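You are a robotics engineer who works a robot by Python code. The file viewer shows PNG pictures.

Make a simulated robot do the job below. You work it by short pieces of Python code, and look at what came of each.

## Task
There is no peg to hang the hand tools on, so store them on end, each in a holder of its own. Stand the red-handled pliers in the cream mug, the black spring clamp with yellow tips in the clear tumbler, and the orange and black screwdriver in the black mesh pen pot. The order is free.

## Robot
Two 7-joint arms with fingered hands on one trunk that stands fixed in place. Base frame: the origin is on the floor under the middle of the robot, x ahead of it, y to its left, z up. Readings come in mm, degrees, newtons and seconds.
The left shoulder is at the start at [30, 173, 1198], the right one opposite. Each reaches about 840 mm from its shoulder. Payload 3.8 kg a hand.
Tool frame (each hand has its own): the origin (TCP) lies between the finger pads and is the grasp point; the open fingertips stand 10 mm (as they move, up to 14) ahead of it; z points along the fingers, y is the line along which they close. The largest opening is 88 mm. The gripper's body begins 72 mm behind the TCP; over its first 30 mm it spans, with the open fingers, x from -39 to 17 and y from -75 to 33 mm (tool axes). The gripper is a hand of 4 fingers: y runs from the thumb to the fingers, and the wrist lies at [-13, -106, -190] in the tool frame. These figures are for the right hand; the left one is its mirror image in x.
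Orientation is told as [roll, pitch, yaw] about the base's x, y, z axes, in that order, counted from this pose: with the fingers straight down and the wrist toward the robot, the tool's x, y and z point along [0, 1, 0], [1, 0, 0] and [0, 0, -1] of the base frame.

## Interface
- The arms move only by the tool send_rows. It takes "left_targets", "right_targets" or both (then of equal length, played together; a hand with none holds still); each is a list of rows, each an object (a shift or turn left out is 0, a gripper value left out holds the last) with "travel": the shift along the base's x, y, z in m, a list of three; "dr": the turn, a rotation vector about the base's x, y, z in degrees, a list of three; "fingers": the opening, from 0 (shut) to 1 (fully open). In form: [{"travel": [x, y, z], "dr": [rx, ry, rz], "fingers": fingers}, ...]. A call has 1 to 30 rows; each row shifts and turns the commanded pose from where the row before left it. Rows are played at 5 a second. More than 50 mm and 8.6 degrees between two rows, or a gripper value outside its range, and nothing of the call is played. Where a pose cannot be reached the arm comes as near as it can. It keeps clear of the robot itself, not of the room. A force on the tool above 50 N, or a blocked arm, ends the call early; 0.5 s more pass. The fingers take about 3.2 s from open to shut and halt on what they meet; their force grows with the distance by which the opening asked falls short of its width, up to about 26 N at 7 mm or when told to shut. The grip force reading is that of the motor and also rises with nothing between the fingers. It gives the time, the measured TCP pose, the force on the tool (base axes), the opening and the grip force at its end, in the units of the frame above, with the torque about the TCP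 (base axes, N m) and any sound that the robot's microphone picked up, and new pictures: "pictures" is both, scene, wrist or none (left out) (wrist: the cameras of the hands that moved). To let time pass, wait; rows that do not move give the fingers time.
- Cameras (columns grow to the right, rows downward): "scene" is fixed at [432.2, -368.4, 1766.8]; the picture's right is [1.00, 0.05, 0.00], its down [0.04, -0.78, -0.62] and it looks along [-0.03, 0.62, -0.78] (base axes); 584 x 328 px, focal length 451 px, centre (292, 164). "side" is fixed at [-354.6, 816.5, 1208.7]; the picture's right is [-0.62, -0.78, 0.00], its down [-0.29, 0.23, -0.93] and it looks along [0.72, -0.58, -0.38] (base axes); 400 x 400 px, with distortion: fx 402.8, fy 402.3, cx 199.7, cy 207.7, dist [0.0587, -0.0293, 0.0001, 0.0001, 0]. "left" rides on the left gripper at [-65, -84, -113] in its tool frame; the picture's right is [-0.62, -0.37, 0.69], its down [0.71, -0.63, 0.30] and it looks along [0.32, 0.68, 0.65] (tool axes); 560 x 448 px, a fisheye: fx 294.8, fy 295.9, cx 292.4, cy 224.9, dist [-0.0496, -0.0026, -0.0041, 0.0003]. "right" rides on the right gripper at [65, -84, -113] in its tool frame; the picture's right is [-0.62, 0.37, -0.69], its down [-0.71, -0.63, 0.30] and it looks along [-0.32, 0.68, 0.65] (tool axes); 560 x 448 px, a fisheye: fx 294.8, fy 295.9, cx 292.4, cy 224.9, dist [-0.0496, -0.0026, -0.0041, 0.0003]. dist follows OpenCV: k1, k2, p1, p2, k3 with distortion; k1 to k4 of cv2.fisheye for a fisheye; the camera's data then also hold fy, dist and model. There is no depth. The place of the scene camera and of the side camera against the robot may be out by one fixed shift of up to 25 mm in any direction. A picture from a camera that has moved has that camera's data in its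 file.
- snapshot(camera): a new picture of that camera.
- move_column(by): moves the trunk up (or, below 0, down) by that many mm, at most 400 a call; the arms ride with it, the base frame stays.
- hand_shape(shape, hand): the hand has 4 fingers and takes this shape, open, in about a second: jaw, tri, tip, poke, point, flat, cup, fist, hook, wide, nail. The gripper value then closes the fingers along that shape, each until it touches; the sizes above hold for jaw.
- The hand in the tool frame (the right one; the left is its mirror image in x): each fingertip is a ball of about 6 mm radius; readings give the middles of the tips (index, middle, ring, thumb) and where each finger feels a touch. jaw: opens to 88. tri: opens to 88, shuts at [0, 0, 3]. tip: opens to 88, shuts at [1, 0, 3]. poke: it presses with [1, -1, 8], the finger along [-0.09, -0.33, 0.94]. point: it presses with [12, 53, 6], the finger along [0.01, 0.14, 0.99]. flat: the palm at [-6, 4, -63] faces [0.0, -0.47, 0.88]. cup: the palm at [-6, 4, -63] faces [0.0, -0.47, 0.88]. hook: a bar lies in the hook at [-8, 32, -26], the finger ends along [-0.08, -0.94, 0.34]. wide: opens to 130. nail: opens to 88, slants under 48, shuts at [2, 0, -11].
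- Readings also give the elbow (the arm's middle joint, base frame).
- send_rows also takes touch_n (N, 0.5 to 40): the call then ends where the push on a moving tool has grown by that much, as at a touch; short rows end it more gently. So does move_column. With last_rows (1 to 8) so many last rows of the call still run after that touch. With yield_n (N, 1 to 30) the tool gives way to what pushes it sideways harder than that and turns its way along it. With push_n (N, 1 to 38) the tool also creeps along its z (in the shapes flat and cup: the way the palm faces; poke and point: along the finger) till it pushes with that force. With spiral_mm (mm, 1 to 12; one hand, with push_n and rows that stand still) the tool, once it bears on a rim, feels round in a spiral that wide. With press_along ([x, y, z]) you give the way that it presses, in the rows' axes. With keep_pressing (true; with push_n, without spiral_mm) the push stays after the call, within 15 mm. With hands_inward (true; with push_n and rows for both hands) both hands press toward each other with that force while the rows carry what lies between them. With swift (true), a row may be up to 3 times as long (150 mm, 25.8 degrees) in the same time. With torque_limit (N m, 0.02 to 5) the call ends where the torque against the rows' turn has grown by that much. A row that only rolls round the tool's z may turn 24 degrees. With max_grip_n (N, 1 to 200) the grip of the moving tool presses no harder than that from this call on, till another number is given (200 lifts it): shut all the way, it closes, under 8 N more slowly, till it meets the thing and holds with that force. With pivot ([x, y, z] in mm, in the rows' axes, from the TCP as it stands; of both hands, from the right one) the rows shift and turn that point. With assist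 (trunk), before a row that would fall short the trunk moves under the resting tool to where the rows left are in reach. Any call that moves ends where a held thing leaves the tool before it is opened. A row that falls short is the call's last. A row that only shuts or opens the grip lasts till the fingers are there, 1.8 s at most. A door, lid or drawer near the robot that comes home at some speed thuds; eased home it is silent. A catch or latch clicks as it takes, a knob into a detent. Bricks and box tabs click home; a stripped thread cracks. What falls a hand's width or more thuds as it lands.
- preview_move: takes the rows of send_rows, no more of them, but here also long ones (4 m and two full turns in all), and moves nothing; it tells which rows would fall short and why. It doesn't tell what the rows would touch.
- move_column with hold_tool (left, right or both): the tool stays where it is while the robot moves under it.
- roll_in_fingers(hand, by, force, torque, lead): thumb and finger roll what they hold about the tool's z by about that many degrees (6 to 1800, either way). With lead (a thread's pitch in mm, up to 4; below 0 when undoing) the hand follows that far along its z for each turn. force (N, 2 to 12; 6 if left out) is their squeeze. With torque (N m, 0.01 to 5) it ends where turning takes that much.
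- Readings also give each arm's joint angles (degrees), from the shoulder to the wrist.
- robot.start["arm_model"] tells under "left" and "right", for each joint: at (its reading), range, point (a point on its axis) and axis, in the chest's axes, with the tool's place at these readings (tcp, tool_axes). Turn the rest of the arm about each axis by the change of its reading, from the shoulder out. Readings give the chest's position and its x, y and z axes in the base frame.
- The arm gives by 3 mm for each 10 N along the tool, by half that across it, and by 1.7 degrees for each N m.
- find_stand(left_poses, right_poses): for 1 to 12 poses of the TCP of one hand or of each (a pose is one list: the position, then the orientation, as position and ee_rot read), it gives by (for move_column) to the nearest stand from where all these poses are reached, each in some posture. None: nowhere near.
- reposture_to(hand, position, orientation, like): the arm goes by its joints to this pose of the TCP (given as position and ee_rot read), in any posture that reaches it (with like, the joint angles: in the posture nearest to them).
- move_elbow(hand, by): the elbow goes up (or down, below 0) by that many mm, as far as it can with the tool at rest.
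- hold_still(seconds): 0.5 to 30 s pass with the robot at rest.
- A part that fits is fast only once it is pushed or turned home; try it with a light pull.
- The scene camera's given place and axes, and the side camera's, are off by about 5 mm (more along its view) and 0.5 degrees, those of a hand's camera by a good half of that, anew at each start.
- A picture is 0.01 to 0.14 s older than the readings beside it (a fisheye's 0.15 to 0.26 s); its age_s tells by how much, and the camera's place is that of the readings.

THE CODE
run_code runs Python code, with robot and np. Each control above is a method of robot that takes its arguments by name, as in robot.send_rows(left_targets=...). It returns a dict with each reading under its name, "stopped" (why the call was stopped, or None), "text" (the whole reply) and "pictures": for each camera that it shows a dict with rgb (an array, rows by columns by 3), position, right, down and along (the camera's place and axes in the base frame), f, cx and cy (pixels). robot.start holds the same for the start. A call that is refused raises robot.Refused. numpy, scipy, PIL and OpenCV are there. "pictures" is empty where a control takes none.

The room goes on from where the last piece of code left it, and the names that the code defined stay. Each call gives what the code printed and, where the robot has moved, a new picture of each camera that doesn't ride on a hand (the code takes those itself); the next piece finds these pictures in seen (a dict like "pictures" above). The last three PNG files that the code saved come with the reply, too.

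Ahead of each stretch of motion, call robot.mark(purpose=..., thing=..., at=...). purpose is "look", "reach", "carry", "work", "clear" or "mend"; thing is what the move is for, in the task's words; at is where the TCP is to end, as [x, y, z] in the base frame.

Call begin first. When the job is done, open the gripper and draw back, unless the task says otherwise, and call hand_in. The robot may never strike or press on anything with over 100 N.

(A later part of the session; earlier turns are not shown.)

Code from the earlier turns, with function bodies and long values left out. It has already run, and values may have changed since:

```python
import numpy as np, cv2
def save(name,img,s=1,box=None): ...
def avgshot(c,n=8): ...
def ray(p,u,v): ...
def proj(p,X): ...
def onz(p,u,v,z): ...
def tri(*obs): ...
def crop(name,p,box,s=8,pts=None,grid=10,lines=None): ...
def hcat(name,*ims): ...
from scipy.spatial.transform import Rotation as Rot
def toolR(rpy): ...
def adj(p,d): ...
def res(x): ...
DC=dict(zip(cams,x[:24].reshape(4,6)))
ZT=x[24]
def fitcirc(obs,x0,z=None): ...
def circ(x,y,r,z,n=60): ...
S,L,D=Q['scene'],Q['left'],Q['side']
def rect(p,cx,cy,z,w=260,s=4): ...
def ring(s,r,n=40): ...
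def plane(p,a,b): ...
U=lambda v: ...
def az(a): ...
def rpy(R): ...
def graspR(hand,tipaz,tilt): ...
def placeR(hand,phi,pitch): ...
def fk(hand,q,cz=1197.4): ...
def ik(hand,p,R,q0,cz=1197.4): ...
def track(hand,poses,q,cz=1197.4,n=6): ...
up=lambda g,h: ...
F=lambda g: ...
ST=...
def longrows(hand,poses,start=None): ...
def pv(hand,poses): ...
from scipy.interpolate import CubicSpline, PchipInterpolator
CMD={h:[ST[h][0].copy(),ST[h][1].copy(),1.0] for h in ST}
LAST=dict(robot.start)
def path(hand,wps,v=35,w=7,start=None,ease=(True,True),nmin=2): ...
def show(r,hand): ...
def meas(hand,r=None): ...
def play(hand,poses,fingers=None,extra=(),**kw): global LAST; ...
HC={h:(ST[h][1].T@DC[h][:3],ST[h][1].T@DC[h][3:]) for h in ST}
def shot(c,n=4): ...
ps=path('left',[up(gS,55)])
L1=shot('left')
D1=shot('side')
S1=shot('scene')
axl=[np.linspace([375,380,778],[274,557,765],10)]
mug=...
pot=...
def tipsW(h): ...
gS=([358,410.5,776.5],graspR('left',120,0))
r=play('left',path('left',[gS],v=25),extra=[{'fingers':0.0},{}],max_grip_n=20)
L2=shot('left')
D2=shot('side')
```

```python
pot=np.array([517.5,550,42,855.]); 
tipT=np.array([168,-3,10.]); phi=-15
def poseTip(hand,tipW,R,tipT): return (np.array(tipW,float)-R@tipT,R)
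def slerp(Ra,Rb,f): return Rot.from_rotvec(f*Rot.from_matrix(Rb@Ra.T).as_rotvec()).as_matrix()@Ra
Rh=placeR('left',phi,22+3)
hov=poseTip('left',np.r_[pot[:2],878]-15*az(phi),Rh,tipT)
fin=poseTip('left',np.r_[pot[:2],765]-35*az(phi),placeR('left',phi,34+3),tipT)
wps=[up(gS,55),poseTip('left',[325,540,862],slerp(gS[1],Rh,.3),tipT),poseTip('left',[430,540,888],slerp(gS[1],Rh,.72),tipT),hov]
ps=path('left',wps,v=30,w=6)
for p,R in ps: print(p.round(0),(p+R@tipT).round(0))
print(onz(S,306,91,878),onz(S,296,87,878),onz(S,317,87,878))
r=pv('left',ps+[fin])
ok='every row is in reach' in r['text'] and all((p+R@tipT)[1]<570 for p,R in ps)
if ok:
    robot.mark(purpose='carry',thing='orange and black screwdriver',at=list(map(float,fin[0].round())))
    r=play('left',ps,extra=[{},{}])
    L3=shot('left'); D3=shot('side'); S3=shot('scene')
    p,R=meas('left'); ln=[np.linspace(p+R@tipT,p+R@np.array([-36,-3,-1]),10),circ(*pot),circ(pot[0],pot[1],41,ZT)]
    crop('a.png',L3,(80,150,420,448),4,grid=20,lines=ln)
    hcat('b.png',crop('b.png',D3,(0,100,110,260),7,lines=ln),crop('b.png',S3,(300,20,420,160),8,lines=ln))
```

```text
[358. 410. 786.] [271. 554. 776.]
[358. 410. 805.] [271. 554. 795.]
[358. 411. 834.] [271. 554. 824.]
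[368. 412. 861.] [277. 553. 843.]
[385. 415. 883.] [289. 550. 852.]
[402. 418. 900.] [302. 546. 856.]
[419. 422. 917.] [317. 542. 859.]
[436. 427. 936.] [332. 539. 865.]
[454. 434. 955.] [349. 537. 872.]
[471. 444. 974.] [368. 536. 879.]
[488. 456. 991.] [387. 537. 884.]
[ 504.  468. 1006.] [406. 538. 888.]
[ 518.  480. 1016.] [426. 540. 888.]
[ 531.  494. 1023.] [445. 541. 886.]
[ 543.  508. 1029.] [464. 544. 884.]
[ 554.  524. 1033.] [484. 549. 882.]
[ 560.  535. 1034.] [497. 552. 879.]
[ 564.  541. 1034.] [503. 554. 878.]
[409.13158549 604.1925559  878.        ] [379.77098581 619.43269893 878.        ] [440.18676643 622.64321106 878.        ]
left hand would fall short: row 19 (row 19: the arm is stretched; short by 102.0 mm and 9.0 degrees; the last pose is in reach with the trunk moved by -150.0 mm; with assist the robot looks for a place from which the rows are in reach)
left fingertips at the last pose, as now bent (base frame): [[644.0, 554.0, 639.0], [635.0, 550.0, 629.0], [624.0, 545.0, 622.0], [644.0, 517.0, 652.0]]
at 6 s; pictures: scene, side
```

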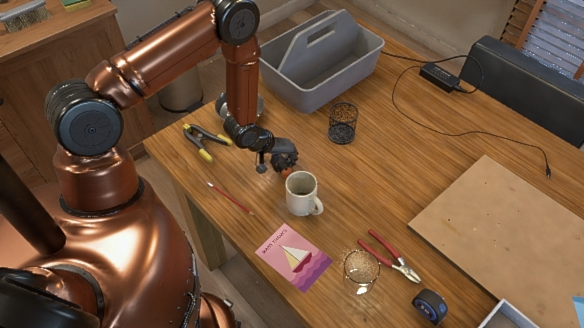

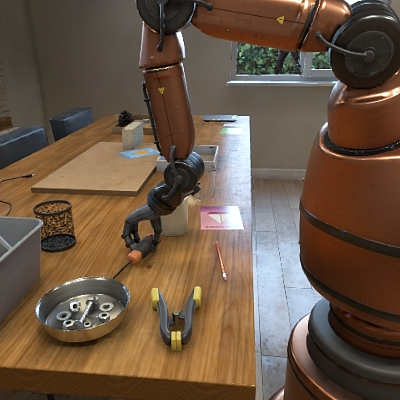

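```python
def pv(hand,poses):
    r=robot.preview_move(**{hand+'_targets':longrows(hand,poses,start=tuple(CMD[hand][:2]))}); print(r['text']); return r
r=pv('left',ps+[fin])
if 'every row is in reach' in r['text']:
    robot.mark(purpose='carry',thing='orange and black screwdriver',at=list(map(float,fin[0].round())))
    r=play('left',ps,extra=[{},{}])
    L3=shot('left'); D3=shot('side'); S3=shot('scene')
    p,R=meas('left'); ln=[np.linspace(p+R@tipT,p+R@np.array([-36,-3,-1]),10),circ(*pot),circ(pot[0],pot[1],41,ZT)]
    crop('a.png',L3,(80,150,420,448),4,grid=20,lines=ln)
    hcat('b.png',crop('b.png',D3,(0,100,110,260),7,lines=ln),crop('b.png',S3,(300,20,420,160),8,lines=ln))
```

```text
every row is in reach
left fingertips at the last pose, as now bent (base frame): [[585.0, 552.0, 908.0], [576.0, 555.0, 896.0], [566.0, 557.0, 887.0], [572.0, 515.0, 904.0]]
t 8.7 stopped stopped in row 12 (left hand): the held thing left the tool; the commanded pose is now the measured one {'position': [502.0, 466.1, 1003.5], 'ee_rot': [-40.1, -6.0, 57.7], 'wrist_force': [0.4, 0.7, -0.5], 'torque': [0.0, 0.02, 0.03], 'opening': 3.0, 'finger_force': 0.0, 'shape': 'jaw', 'fingertips': [[-4.7, 7.3, 4.0], [8.7, 7.2, 3.2], [22.8, 10.1, 0.0], [-0.1, -7.6, 2.0]], 'joint angles': [51.2, 33.1, 11.1, 113.3, -16.0, -31.1, 32.2], 'elbow': [161.8, 406.2, 1381.0]} chest [-0.2, -0.9, 1197.4] {"left joints allow a turn about the tool's z of": [330.0, -40.0], 'stopped in row 12 (left hand)': 'the held thing left the tool; the commanded pose is now the measured one'}
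cmd [ 502.   466.1 1003.5] [-40.1  -6.   57.7]
at 9 s; pictures: scene, side, a.png, b.png
```

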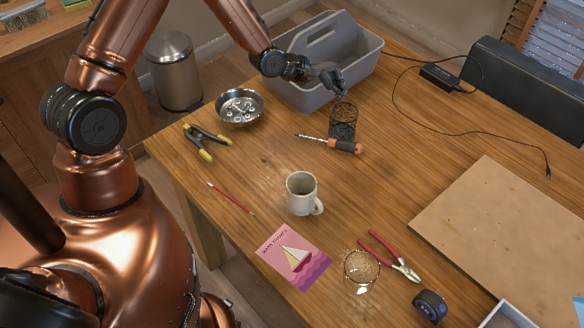

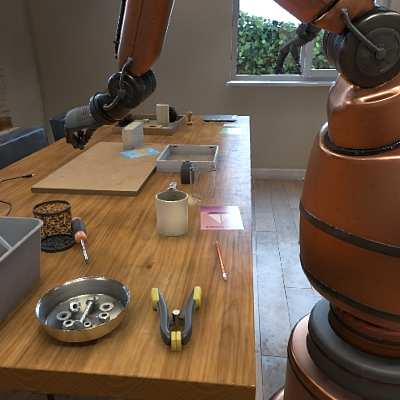

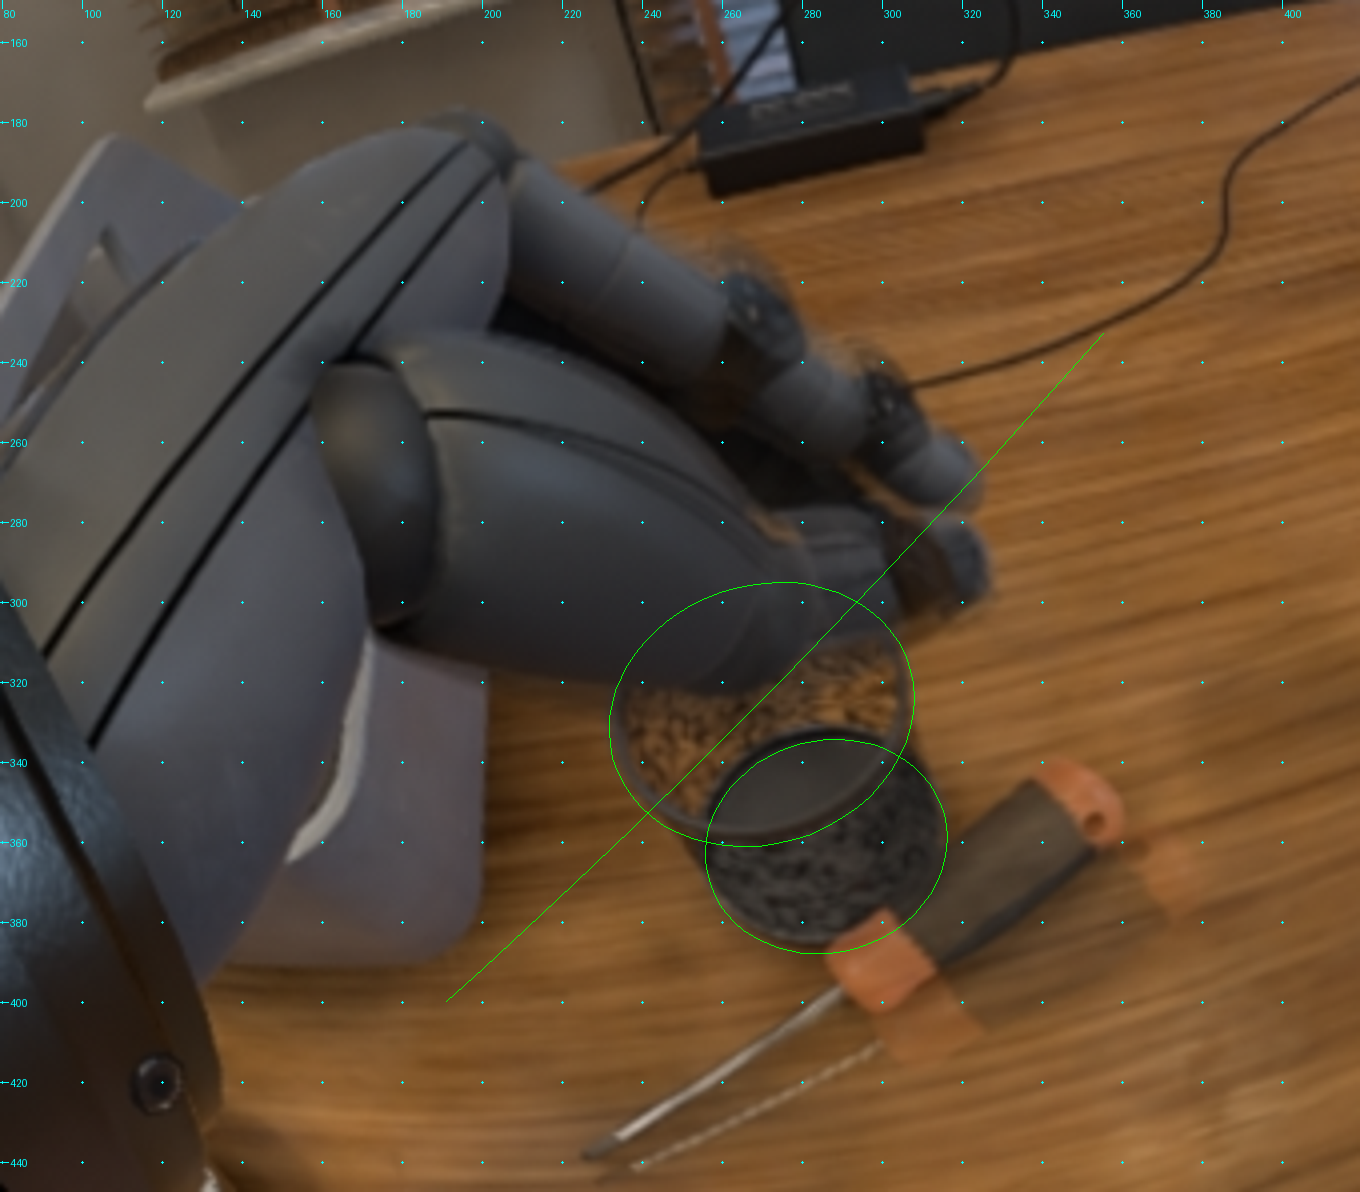

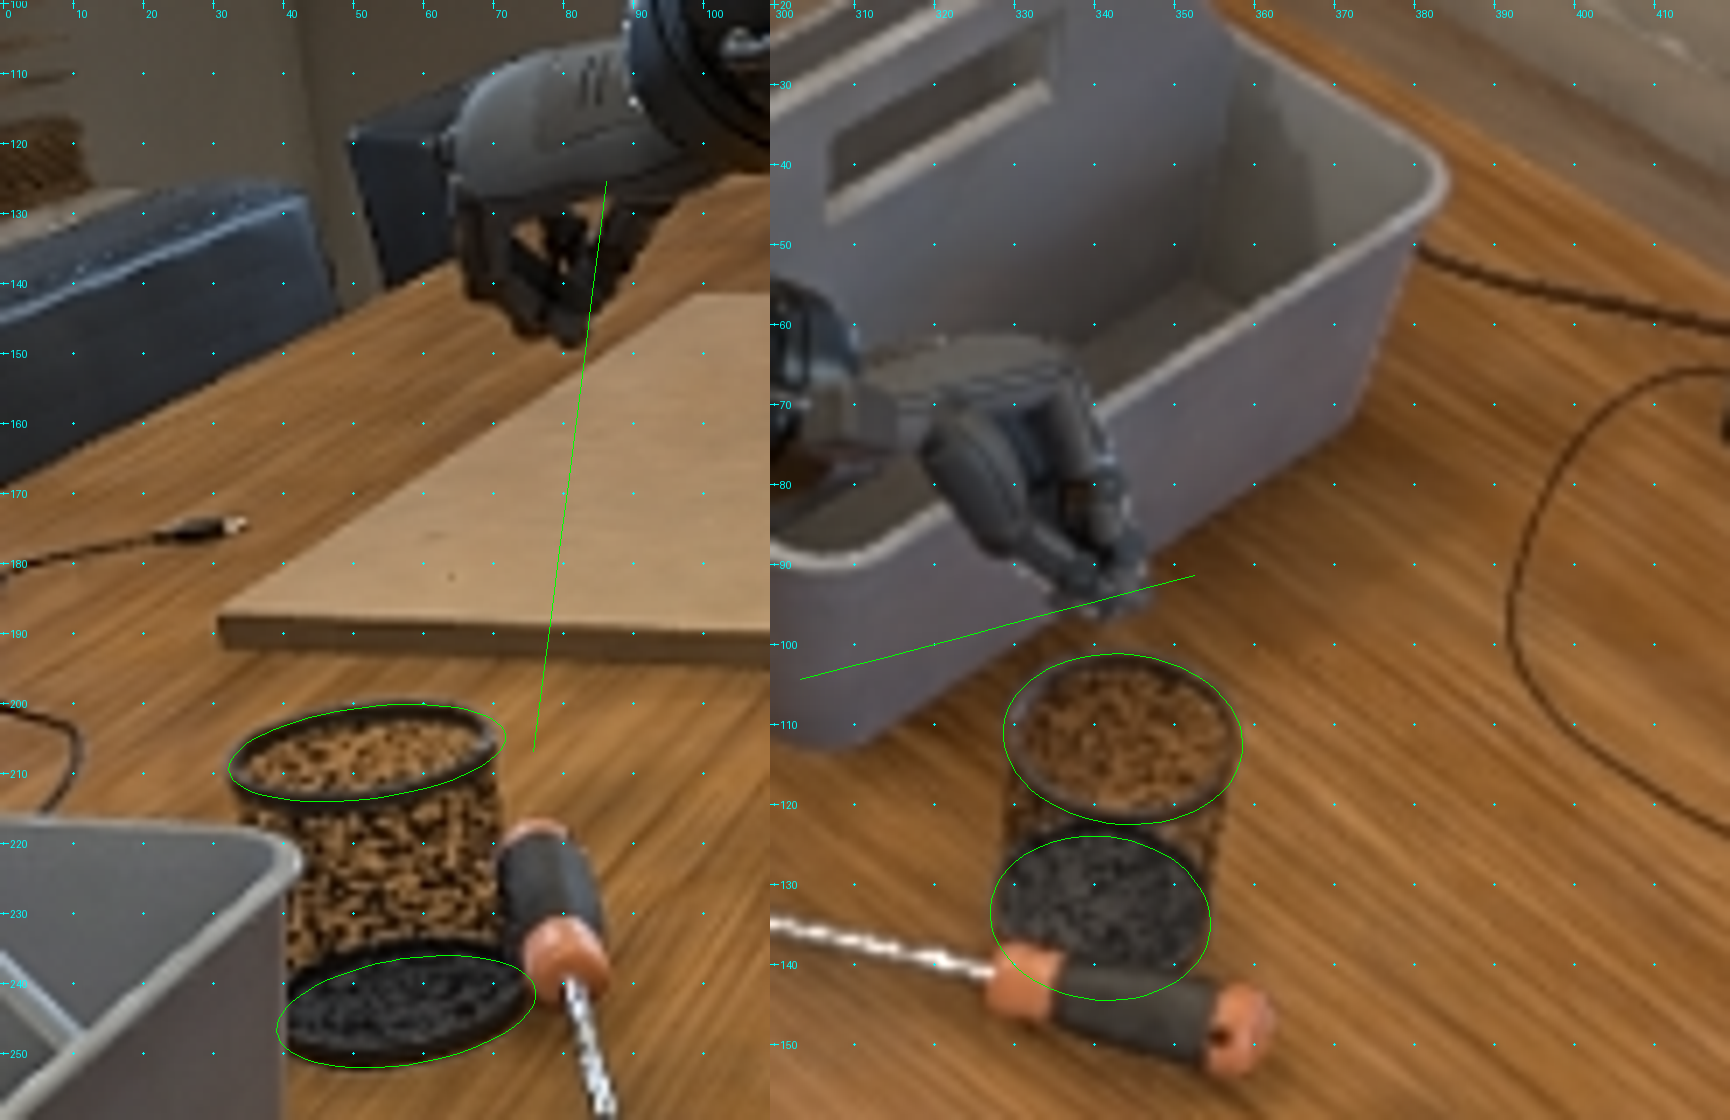

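```python
r=robot.hold_still(seconds=1.5); LAST={**LAST,**r}; show(r,'left')
L4=shot('left'); D4=shot('side'); S4=shot('scene')
ln=[circ(*pot),circ(pot[0],pot[1],41,ZT)]
crop('a.png',L4,(0,0,560,448),3,grid=20,lines=ln)
hcat('b.png',crop('b.png',D4,(0,170,160,290),5,lines=ln),crop('b.png',S4,(260,90,420,210),6,lines=ln))
```

```text
t 10.9 stopped None {'position': [501.8, 465.7, 1003.3], 'ee_rot': [-39.8, -6.1, 57.8], 'wrist_force': [0.7, -0.5, 0.3], 'mean force': [-0.06, 0.2, 0.01], 'torque': [0.02, -0.03, 0.02], 'opening': 0.0, 'finger_force': 3.1, 'shape': 'jaw', 'fingertips': [[-6.8, 2.7, 2.8], [9.8, 0.7, 3.0], [23.0, 3.3, 0.8], [0.8, -4.0, 1.6]], 'joint angles': [51.2, 33.1, 11.0, 113.4, -15.9, -31.2, 32.1], 'elbow': [161.8, 406.2, 1381.0]} chest [-0.3, -1.0, 1197.4] {}
at 11 s; pictures: scene, side, a.png, b.png
```

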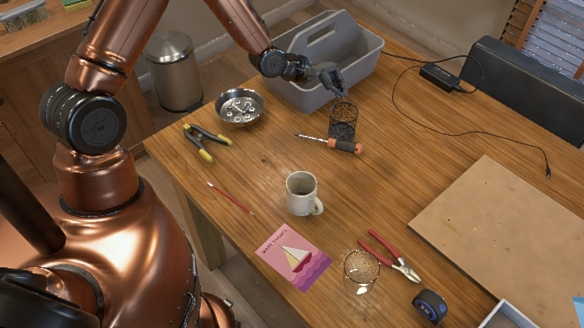

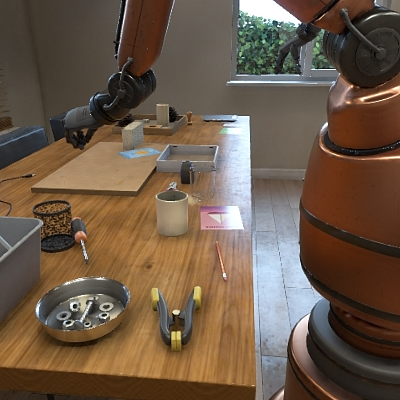

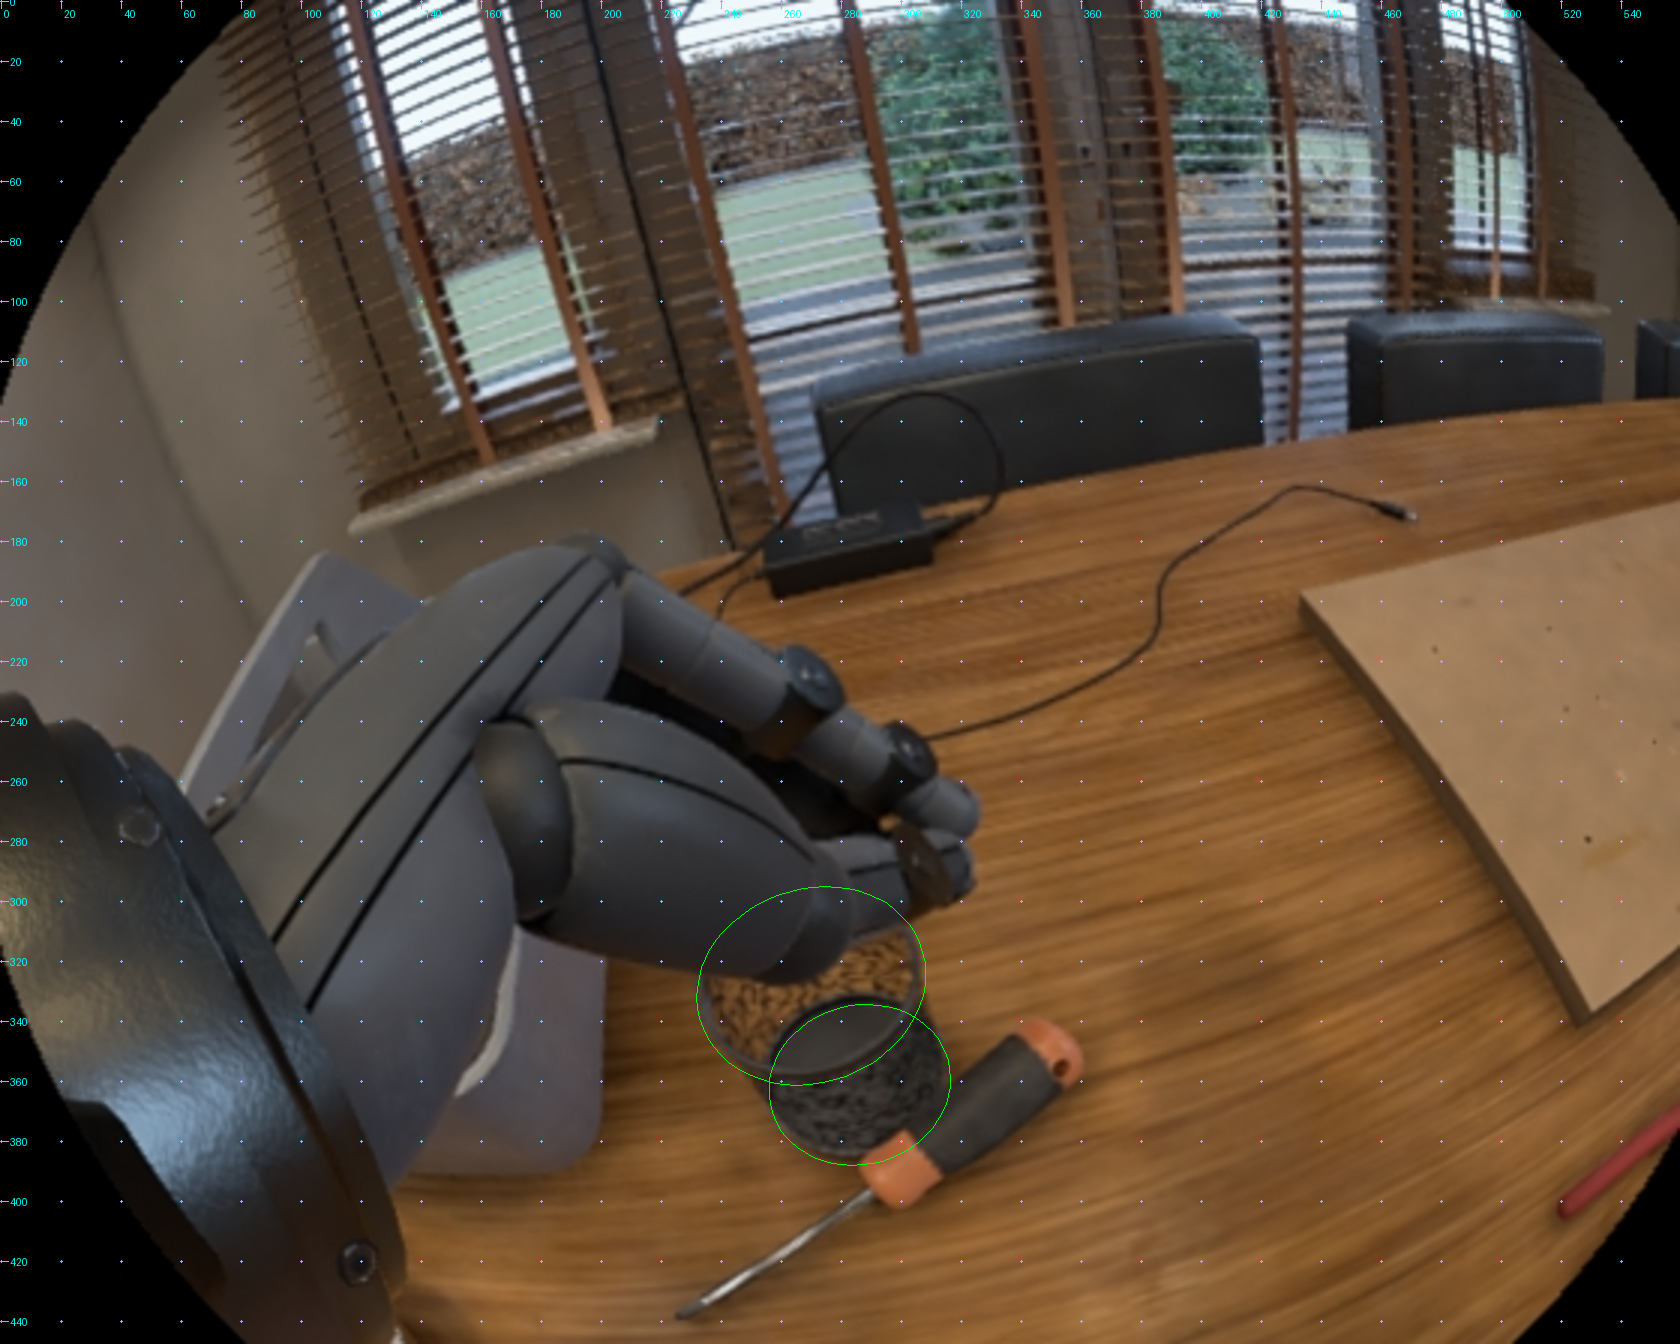

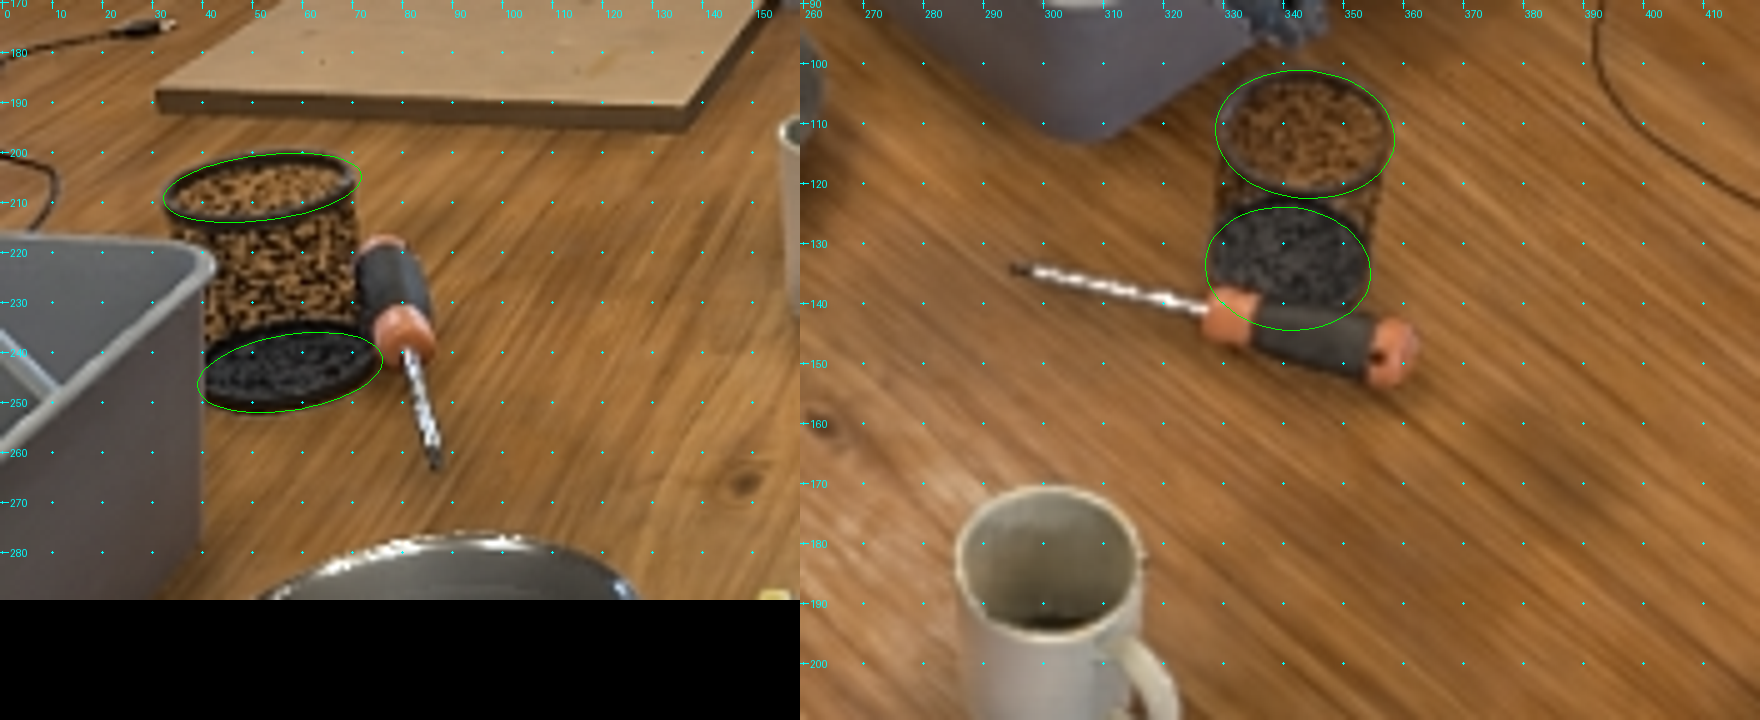

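```python
print('tip',tri((L4,225,438.5),(S4,294.2,134),(D4,86.8,263.5)))
print('collar',tri((L4,290,397),(S4,327,141),(D4,81,239)))
print('hole',tri((L4,353,355.5),(S4,356,149)))
print('b1',proj(L4,[678.6,241.1,778.6]),'b2',proj(L4,[920.9,481.6,777.2]),'d1',proj(L4,[784.9,259.2,778.3]))
hcat('a.png',rect(S4,490,510,ZT+16,240,3),rect(L4,490,510,ZT+16,240,3))
crop('b.png',L4,(210,290,380,448),8,lines=ln)
hcat('c.png',crop('c.png',S,(315,90,375,160),12,lines=ln),crop('c.png',S4,(315,90,375,160),12,lines=ln))
```

```text
tip (array([379.5, 539.3, 765.1]), [0.3, 0.6, 0.3])
collar (array([476.1, 508.3, 775.5]), [0.5, 0.6, 1.0])
hole (array([557.4, 470.6, 789. ]), [0.5, 0.5])
b1 [[529.07088282 338.36054821]] b2 [[432.70560528 198.02238924]] d1 [[527.74539181 280.53170195]]
at 11 s; pictures: a.png, b.png, c.png
```

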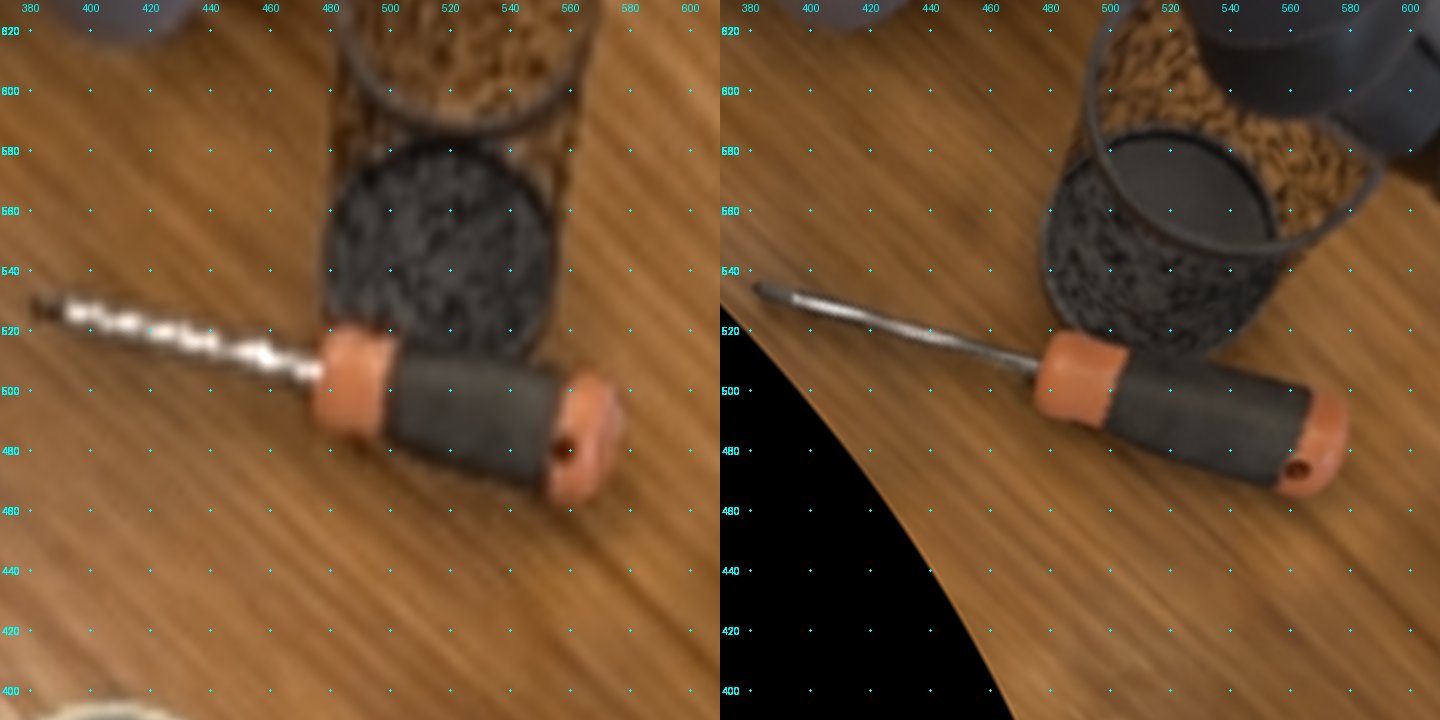

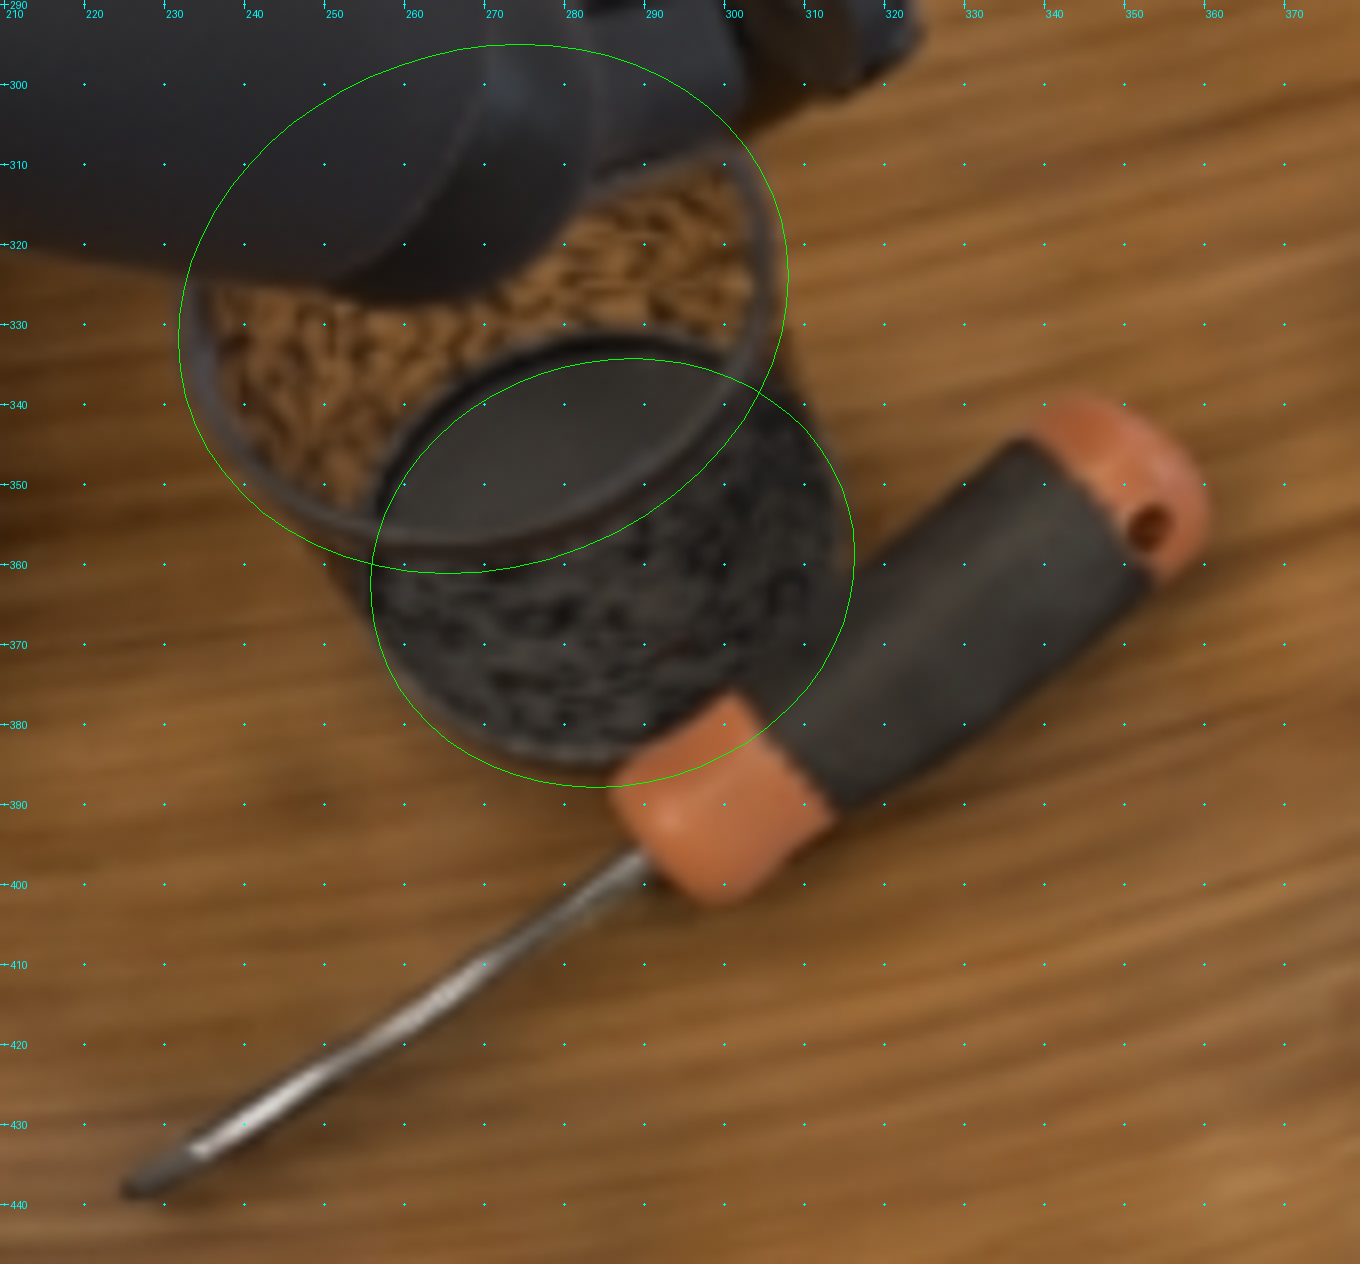

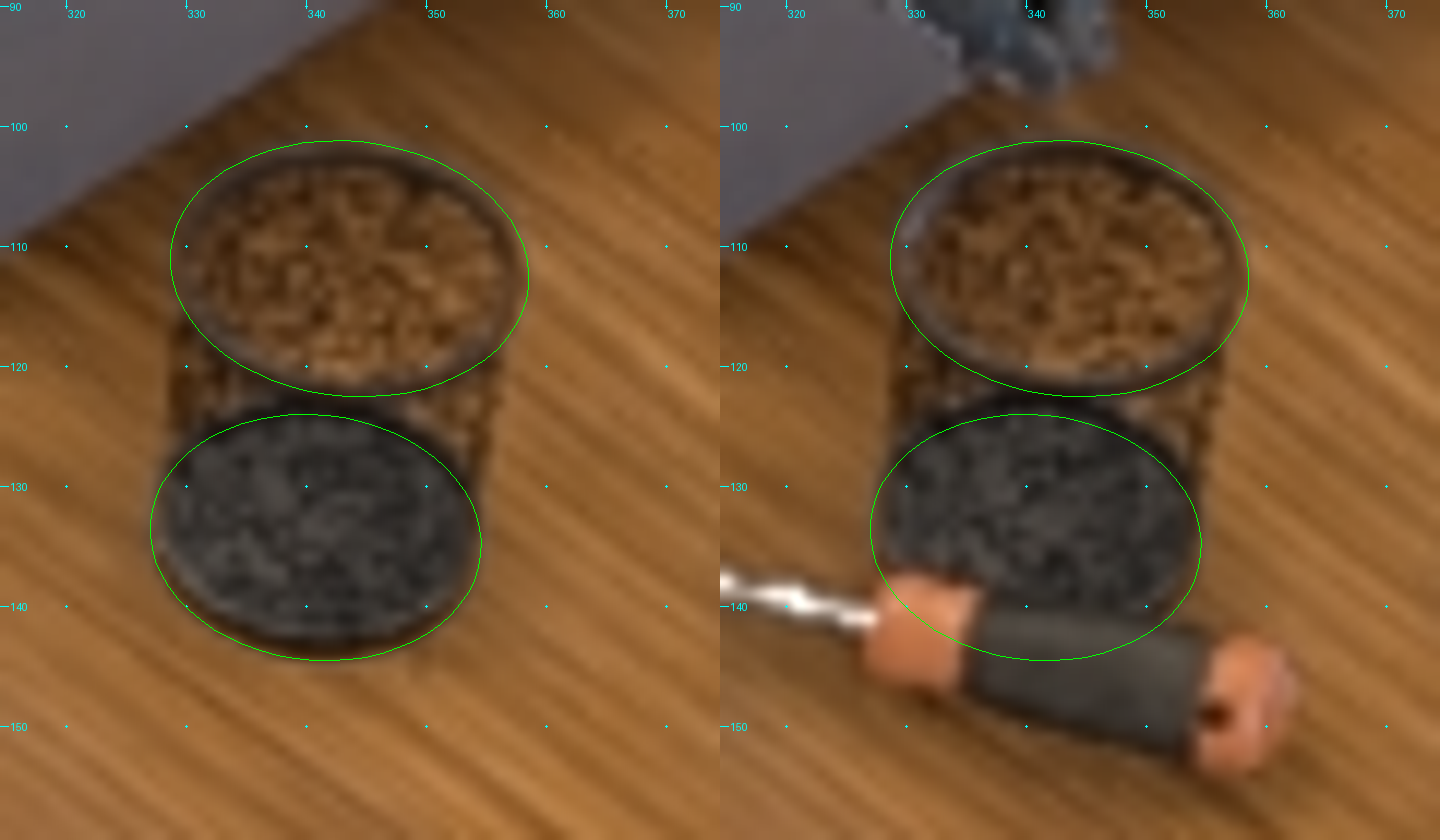

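```python
pot=np.array([518,551.3,42,855.]); sdtip=np.array([379.5,539.3,0])
def sdpose(a,s,n,z,tilt=0): return (sdtip+az(a)*s+az(a+90)*n+[0,0,z],graspR('left',a+180,tilt))
w1=sdpose(-17.2,217,-4,885,6); w2=sdpose(-17.2,213,-3,815,6); w3=sdpose(-17.2,212,-3,775,6)
sweep=[sdpose(-17.2-k,212-k*0.5,-3-k*0.3,775,6-k*0.27) for k in (6,12,17,22)]
r=pv('left',[w1,w2,w3]+sweep+[sdpose(-39,160,0,771)])
if 'every row is in reach' in r['text']:
    robot.mark(purpose='mend',thing='orange and black screwdriver',at=list(map(float,w3[0].round())))
    r=play('left',path('left',[w1,w2],v=28,w=6),fingers=0.62)
    L5=shot('left'); D5=shot('side'); S5=shot('scene')
    dn=[np.linspace(t,t-[0,0,40],5) for t in tipsW('left')]+[circ(t[0],t[1],6,t[2]-40) for t in tipsW('left')]
    crop('a.png',L5,(80,150,440,448),4,grid=20,lines=dn)
    hcat('b.png',crop('b.png',D5,(10,150,130,270),7,lines=dn),crop('b.png',S5,(300,80,410,190),8,lines=dn))
```

```text
every row is in reach
left fingertips at the last pose, as now bent (base frame): [[509.0, 437.0, 769.0], [496.0, 445.0, 769.0], [487.0, 455.0, 772.0], [499.0, 436.0, 770.0]]
t 14.4 stopped None {'position': [581.4, 473.3, 814.8], 'ee_rot': [6.3, 0.2, 72.9], 'wrist_force': [0.0, 0.1, -0.3], 'torque': [0.01, -0.01, 0.02], 'opening': 53.8, 'finger_force': 0.0, 'shape': 'jaw', 'fingertips': [[-5.3, 32.6, 3.0], [9.1, 32.5, 3.5], [22.8, 34.5, -0.6], [-0.1, -34.4, 2.0]], 'joint angles': [1.9, 98.8, -82.6, 48.1, 42.3, 36.9, 48.3], 'elbow': [348.0, 199.4, 1131.3]} chest [-0.2, -1.1, 1197.4] {"left joints allow a turn about the tool's z of": [100.0, -10.0]}
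cmd [582.1 473.4 815. ] [ 6.  -0.  72.8]
at 14 s; pictures: scene, side, a.png, b.png
```

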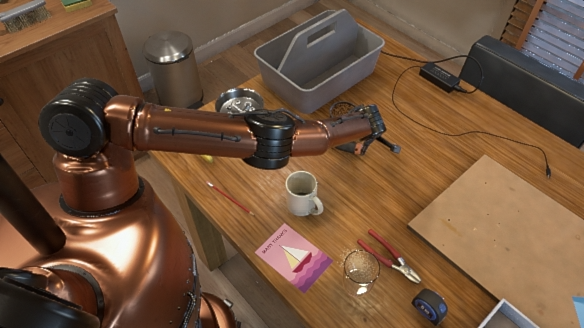

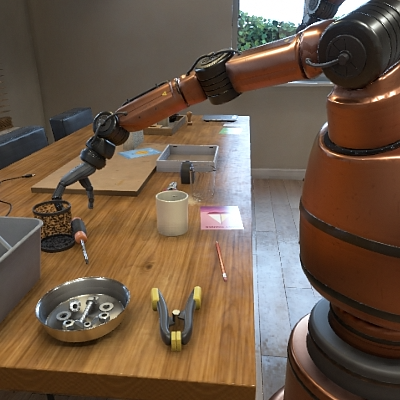

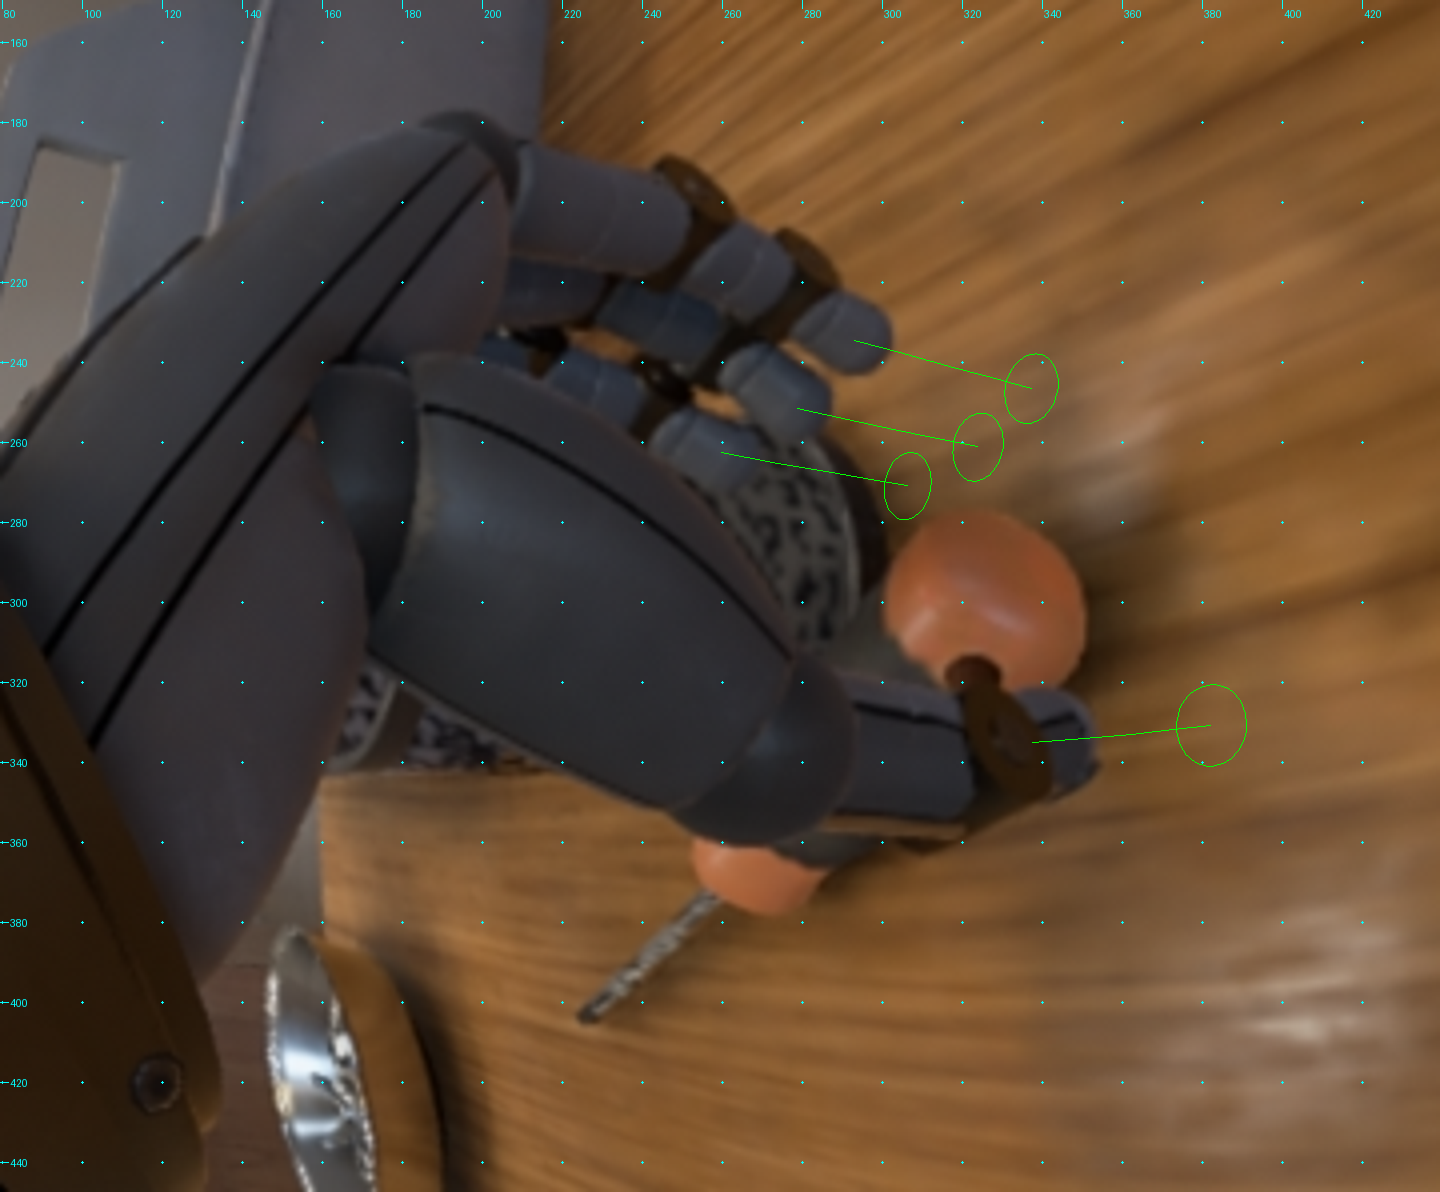

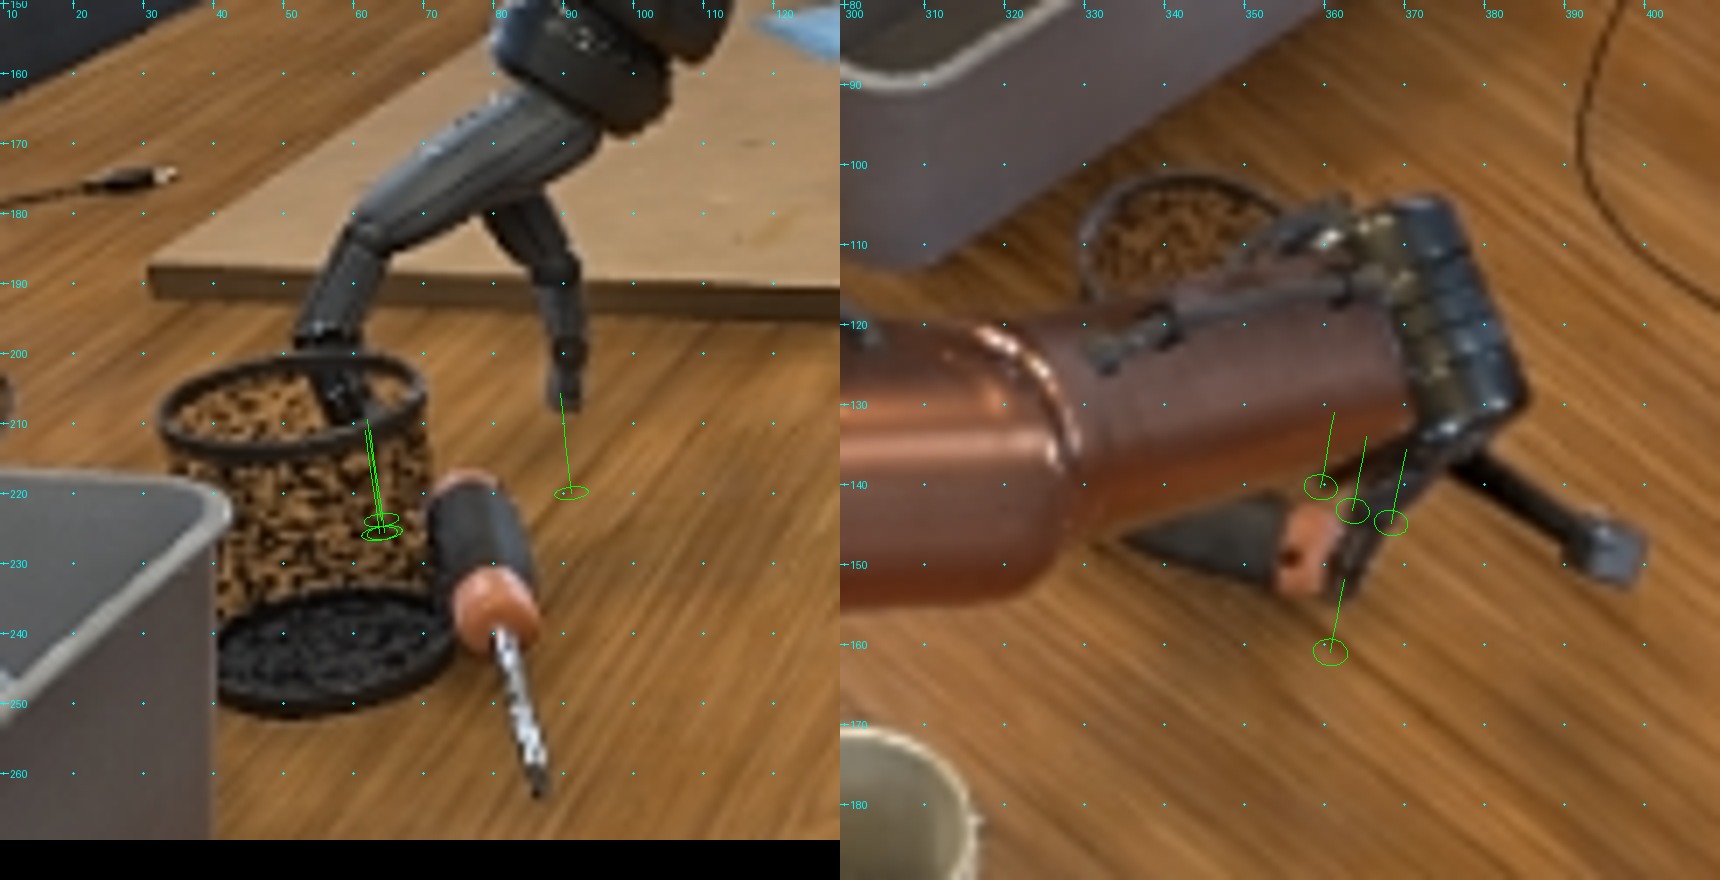

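```python
ps=path('left',[w3],v=14,ease=(True,True))
ps+=path('left',sweep,v=7,w=3,start=w3)
print(len(ps))
r=pv('left',ps)
if 'every row is in reach' in r['text']:
    robot.mark(purpose='mend',thing='orange and black screwdriver',at=list(map(float,sweep[-1][0].round())))
    r=play('left',ps,touch_n=5)
    import time; time.sleep(1)
    L6=shot('left'); D6=shot('side'); S6=shot('scene')
    ln=[circ(*pot),circ(pot[0],pot[1],41,ZT)]
    crop('a.png',L6,(80,150,440,448),4,grid=20,lines=ln)
    hcat('b.png',crop('b.png',D6,(20,160,140,280),7,lines=ln),crop('b.png',S6,(280,90,390,200),8,lines=ln))
```

```text
20
every row is in reach
left fingertips at the last pose, as now bent (base frame): [[553.0, 427.0, 773.0], [542.0, 436.0, 773.0], [532.0, 446.0, 776.0], [507.0, 378.0, 774.0]]
t 20.2 stopped None {'position': [527.9, 405.0, 777.0], 'ee_rot': [0.5, 0.1, 50.8], 'wrist_force': [0.4, -0.6, -0.5], 'torque': [-0.01, -0.03, -0.01], 'opening': 53.8, 'finger_force': 0.0, 'shape': 'jaw', 'fingertips': [[-5.3, 32.6, 3.0], [9.1, 32.5, 3.5], [22.8, 34.5, -0.6], [-0.1, -34.4, 2.0]], 'joint angles': [2.1, 77.5, -39.6, 84.8, 33.8, -12.3, 10.2], 'elbow': [349.8, 220.7, 1225.4]} chest [-0.2, -1.1, 1197.8] {"left joints allow a turn about the tool's z of": [60.0, -80.0]}
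cmd [529.2 404.8 775. ] [ 0.1  0.  50.8]
at 20 s; pictures: scene, side, a.png, b.png
```

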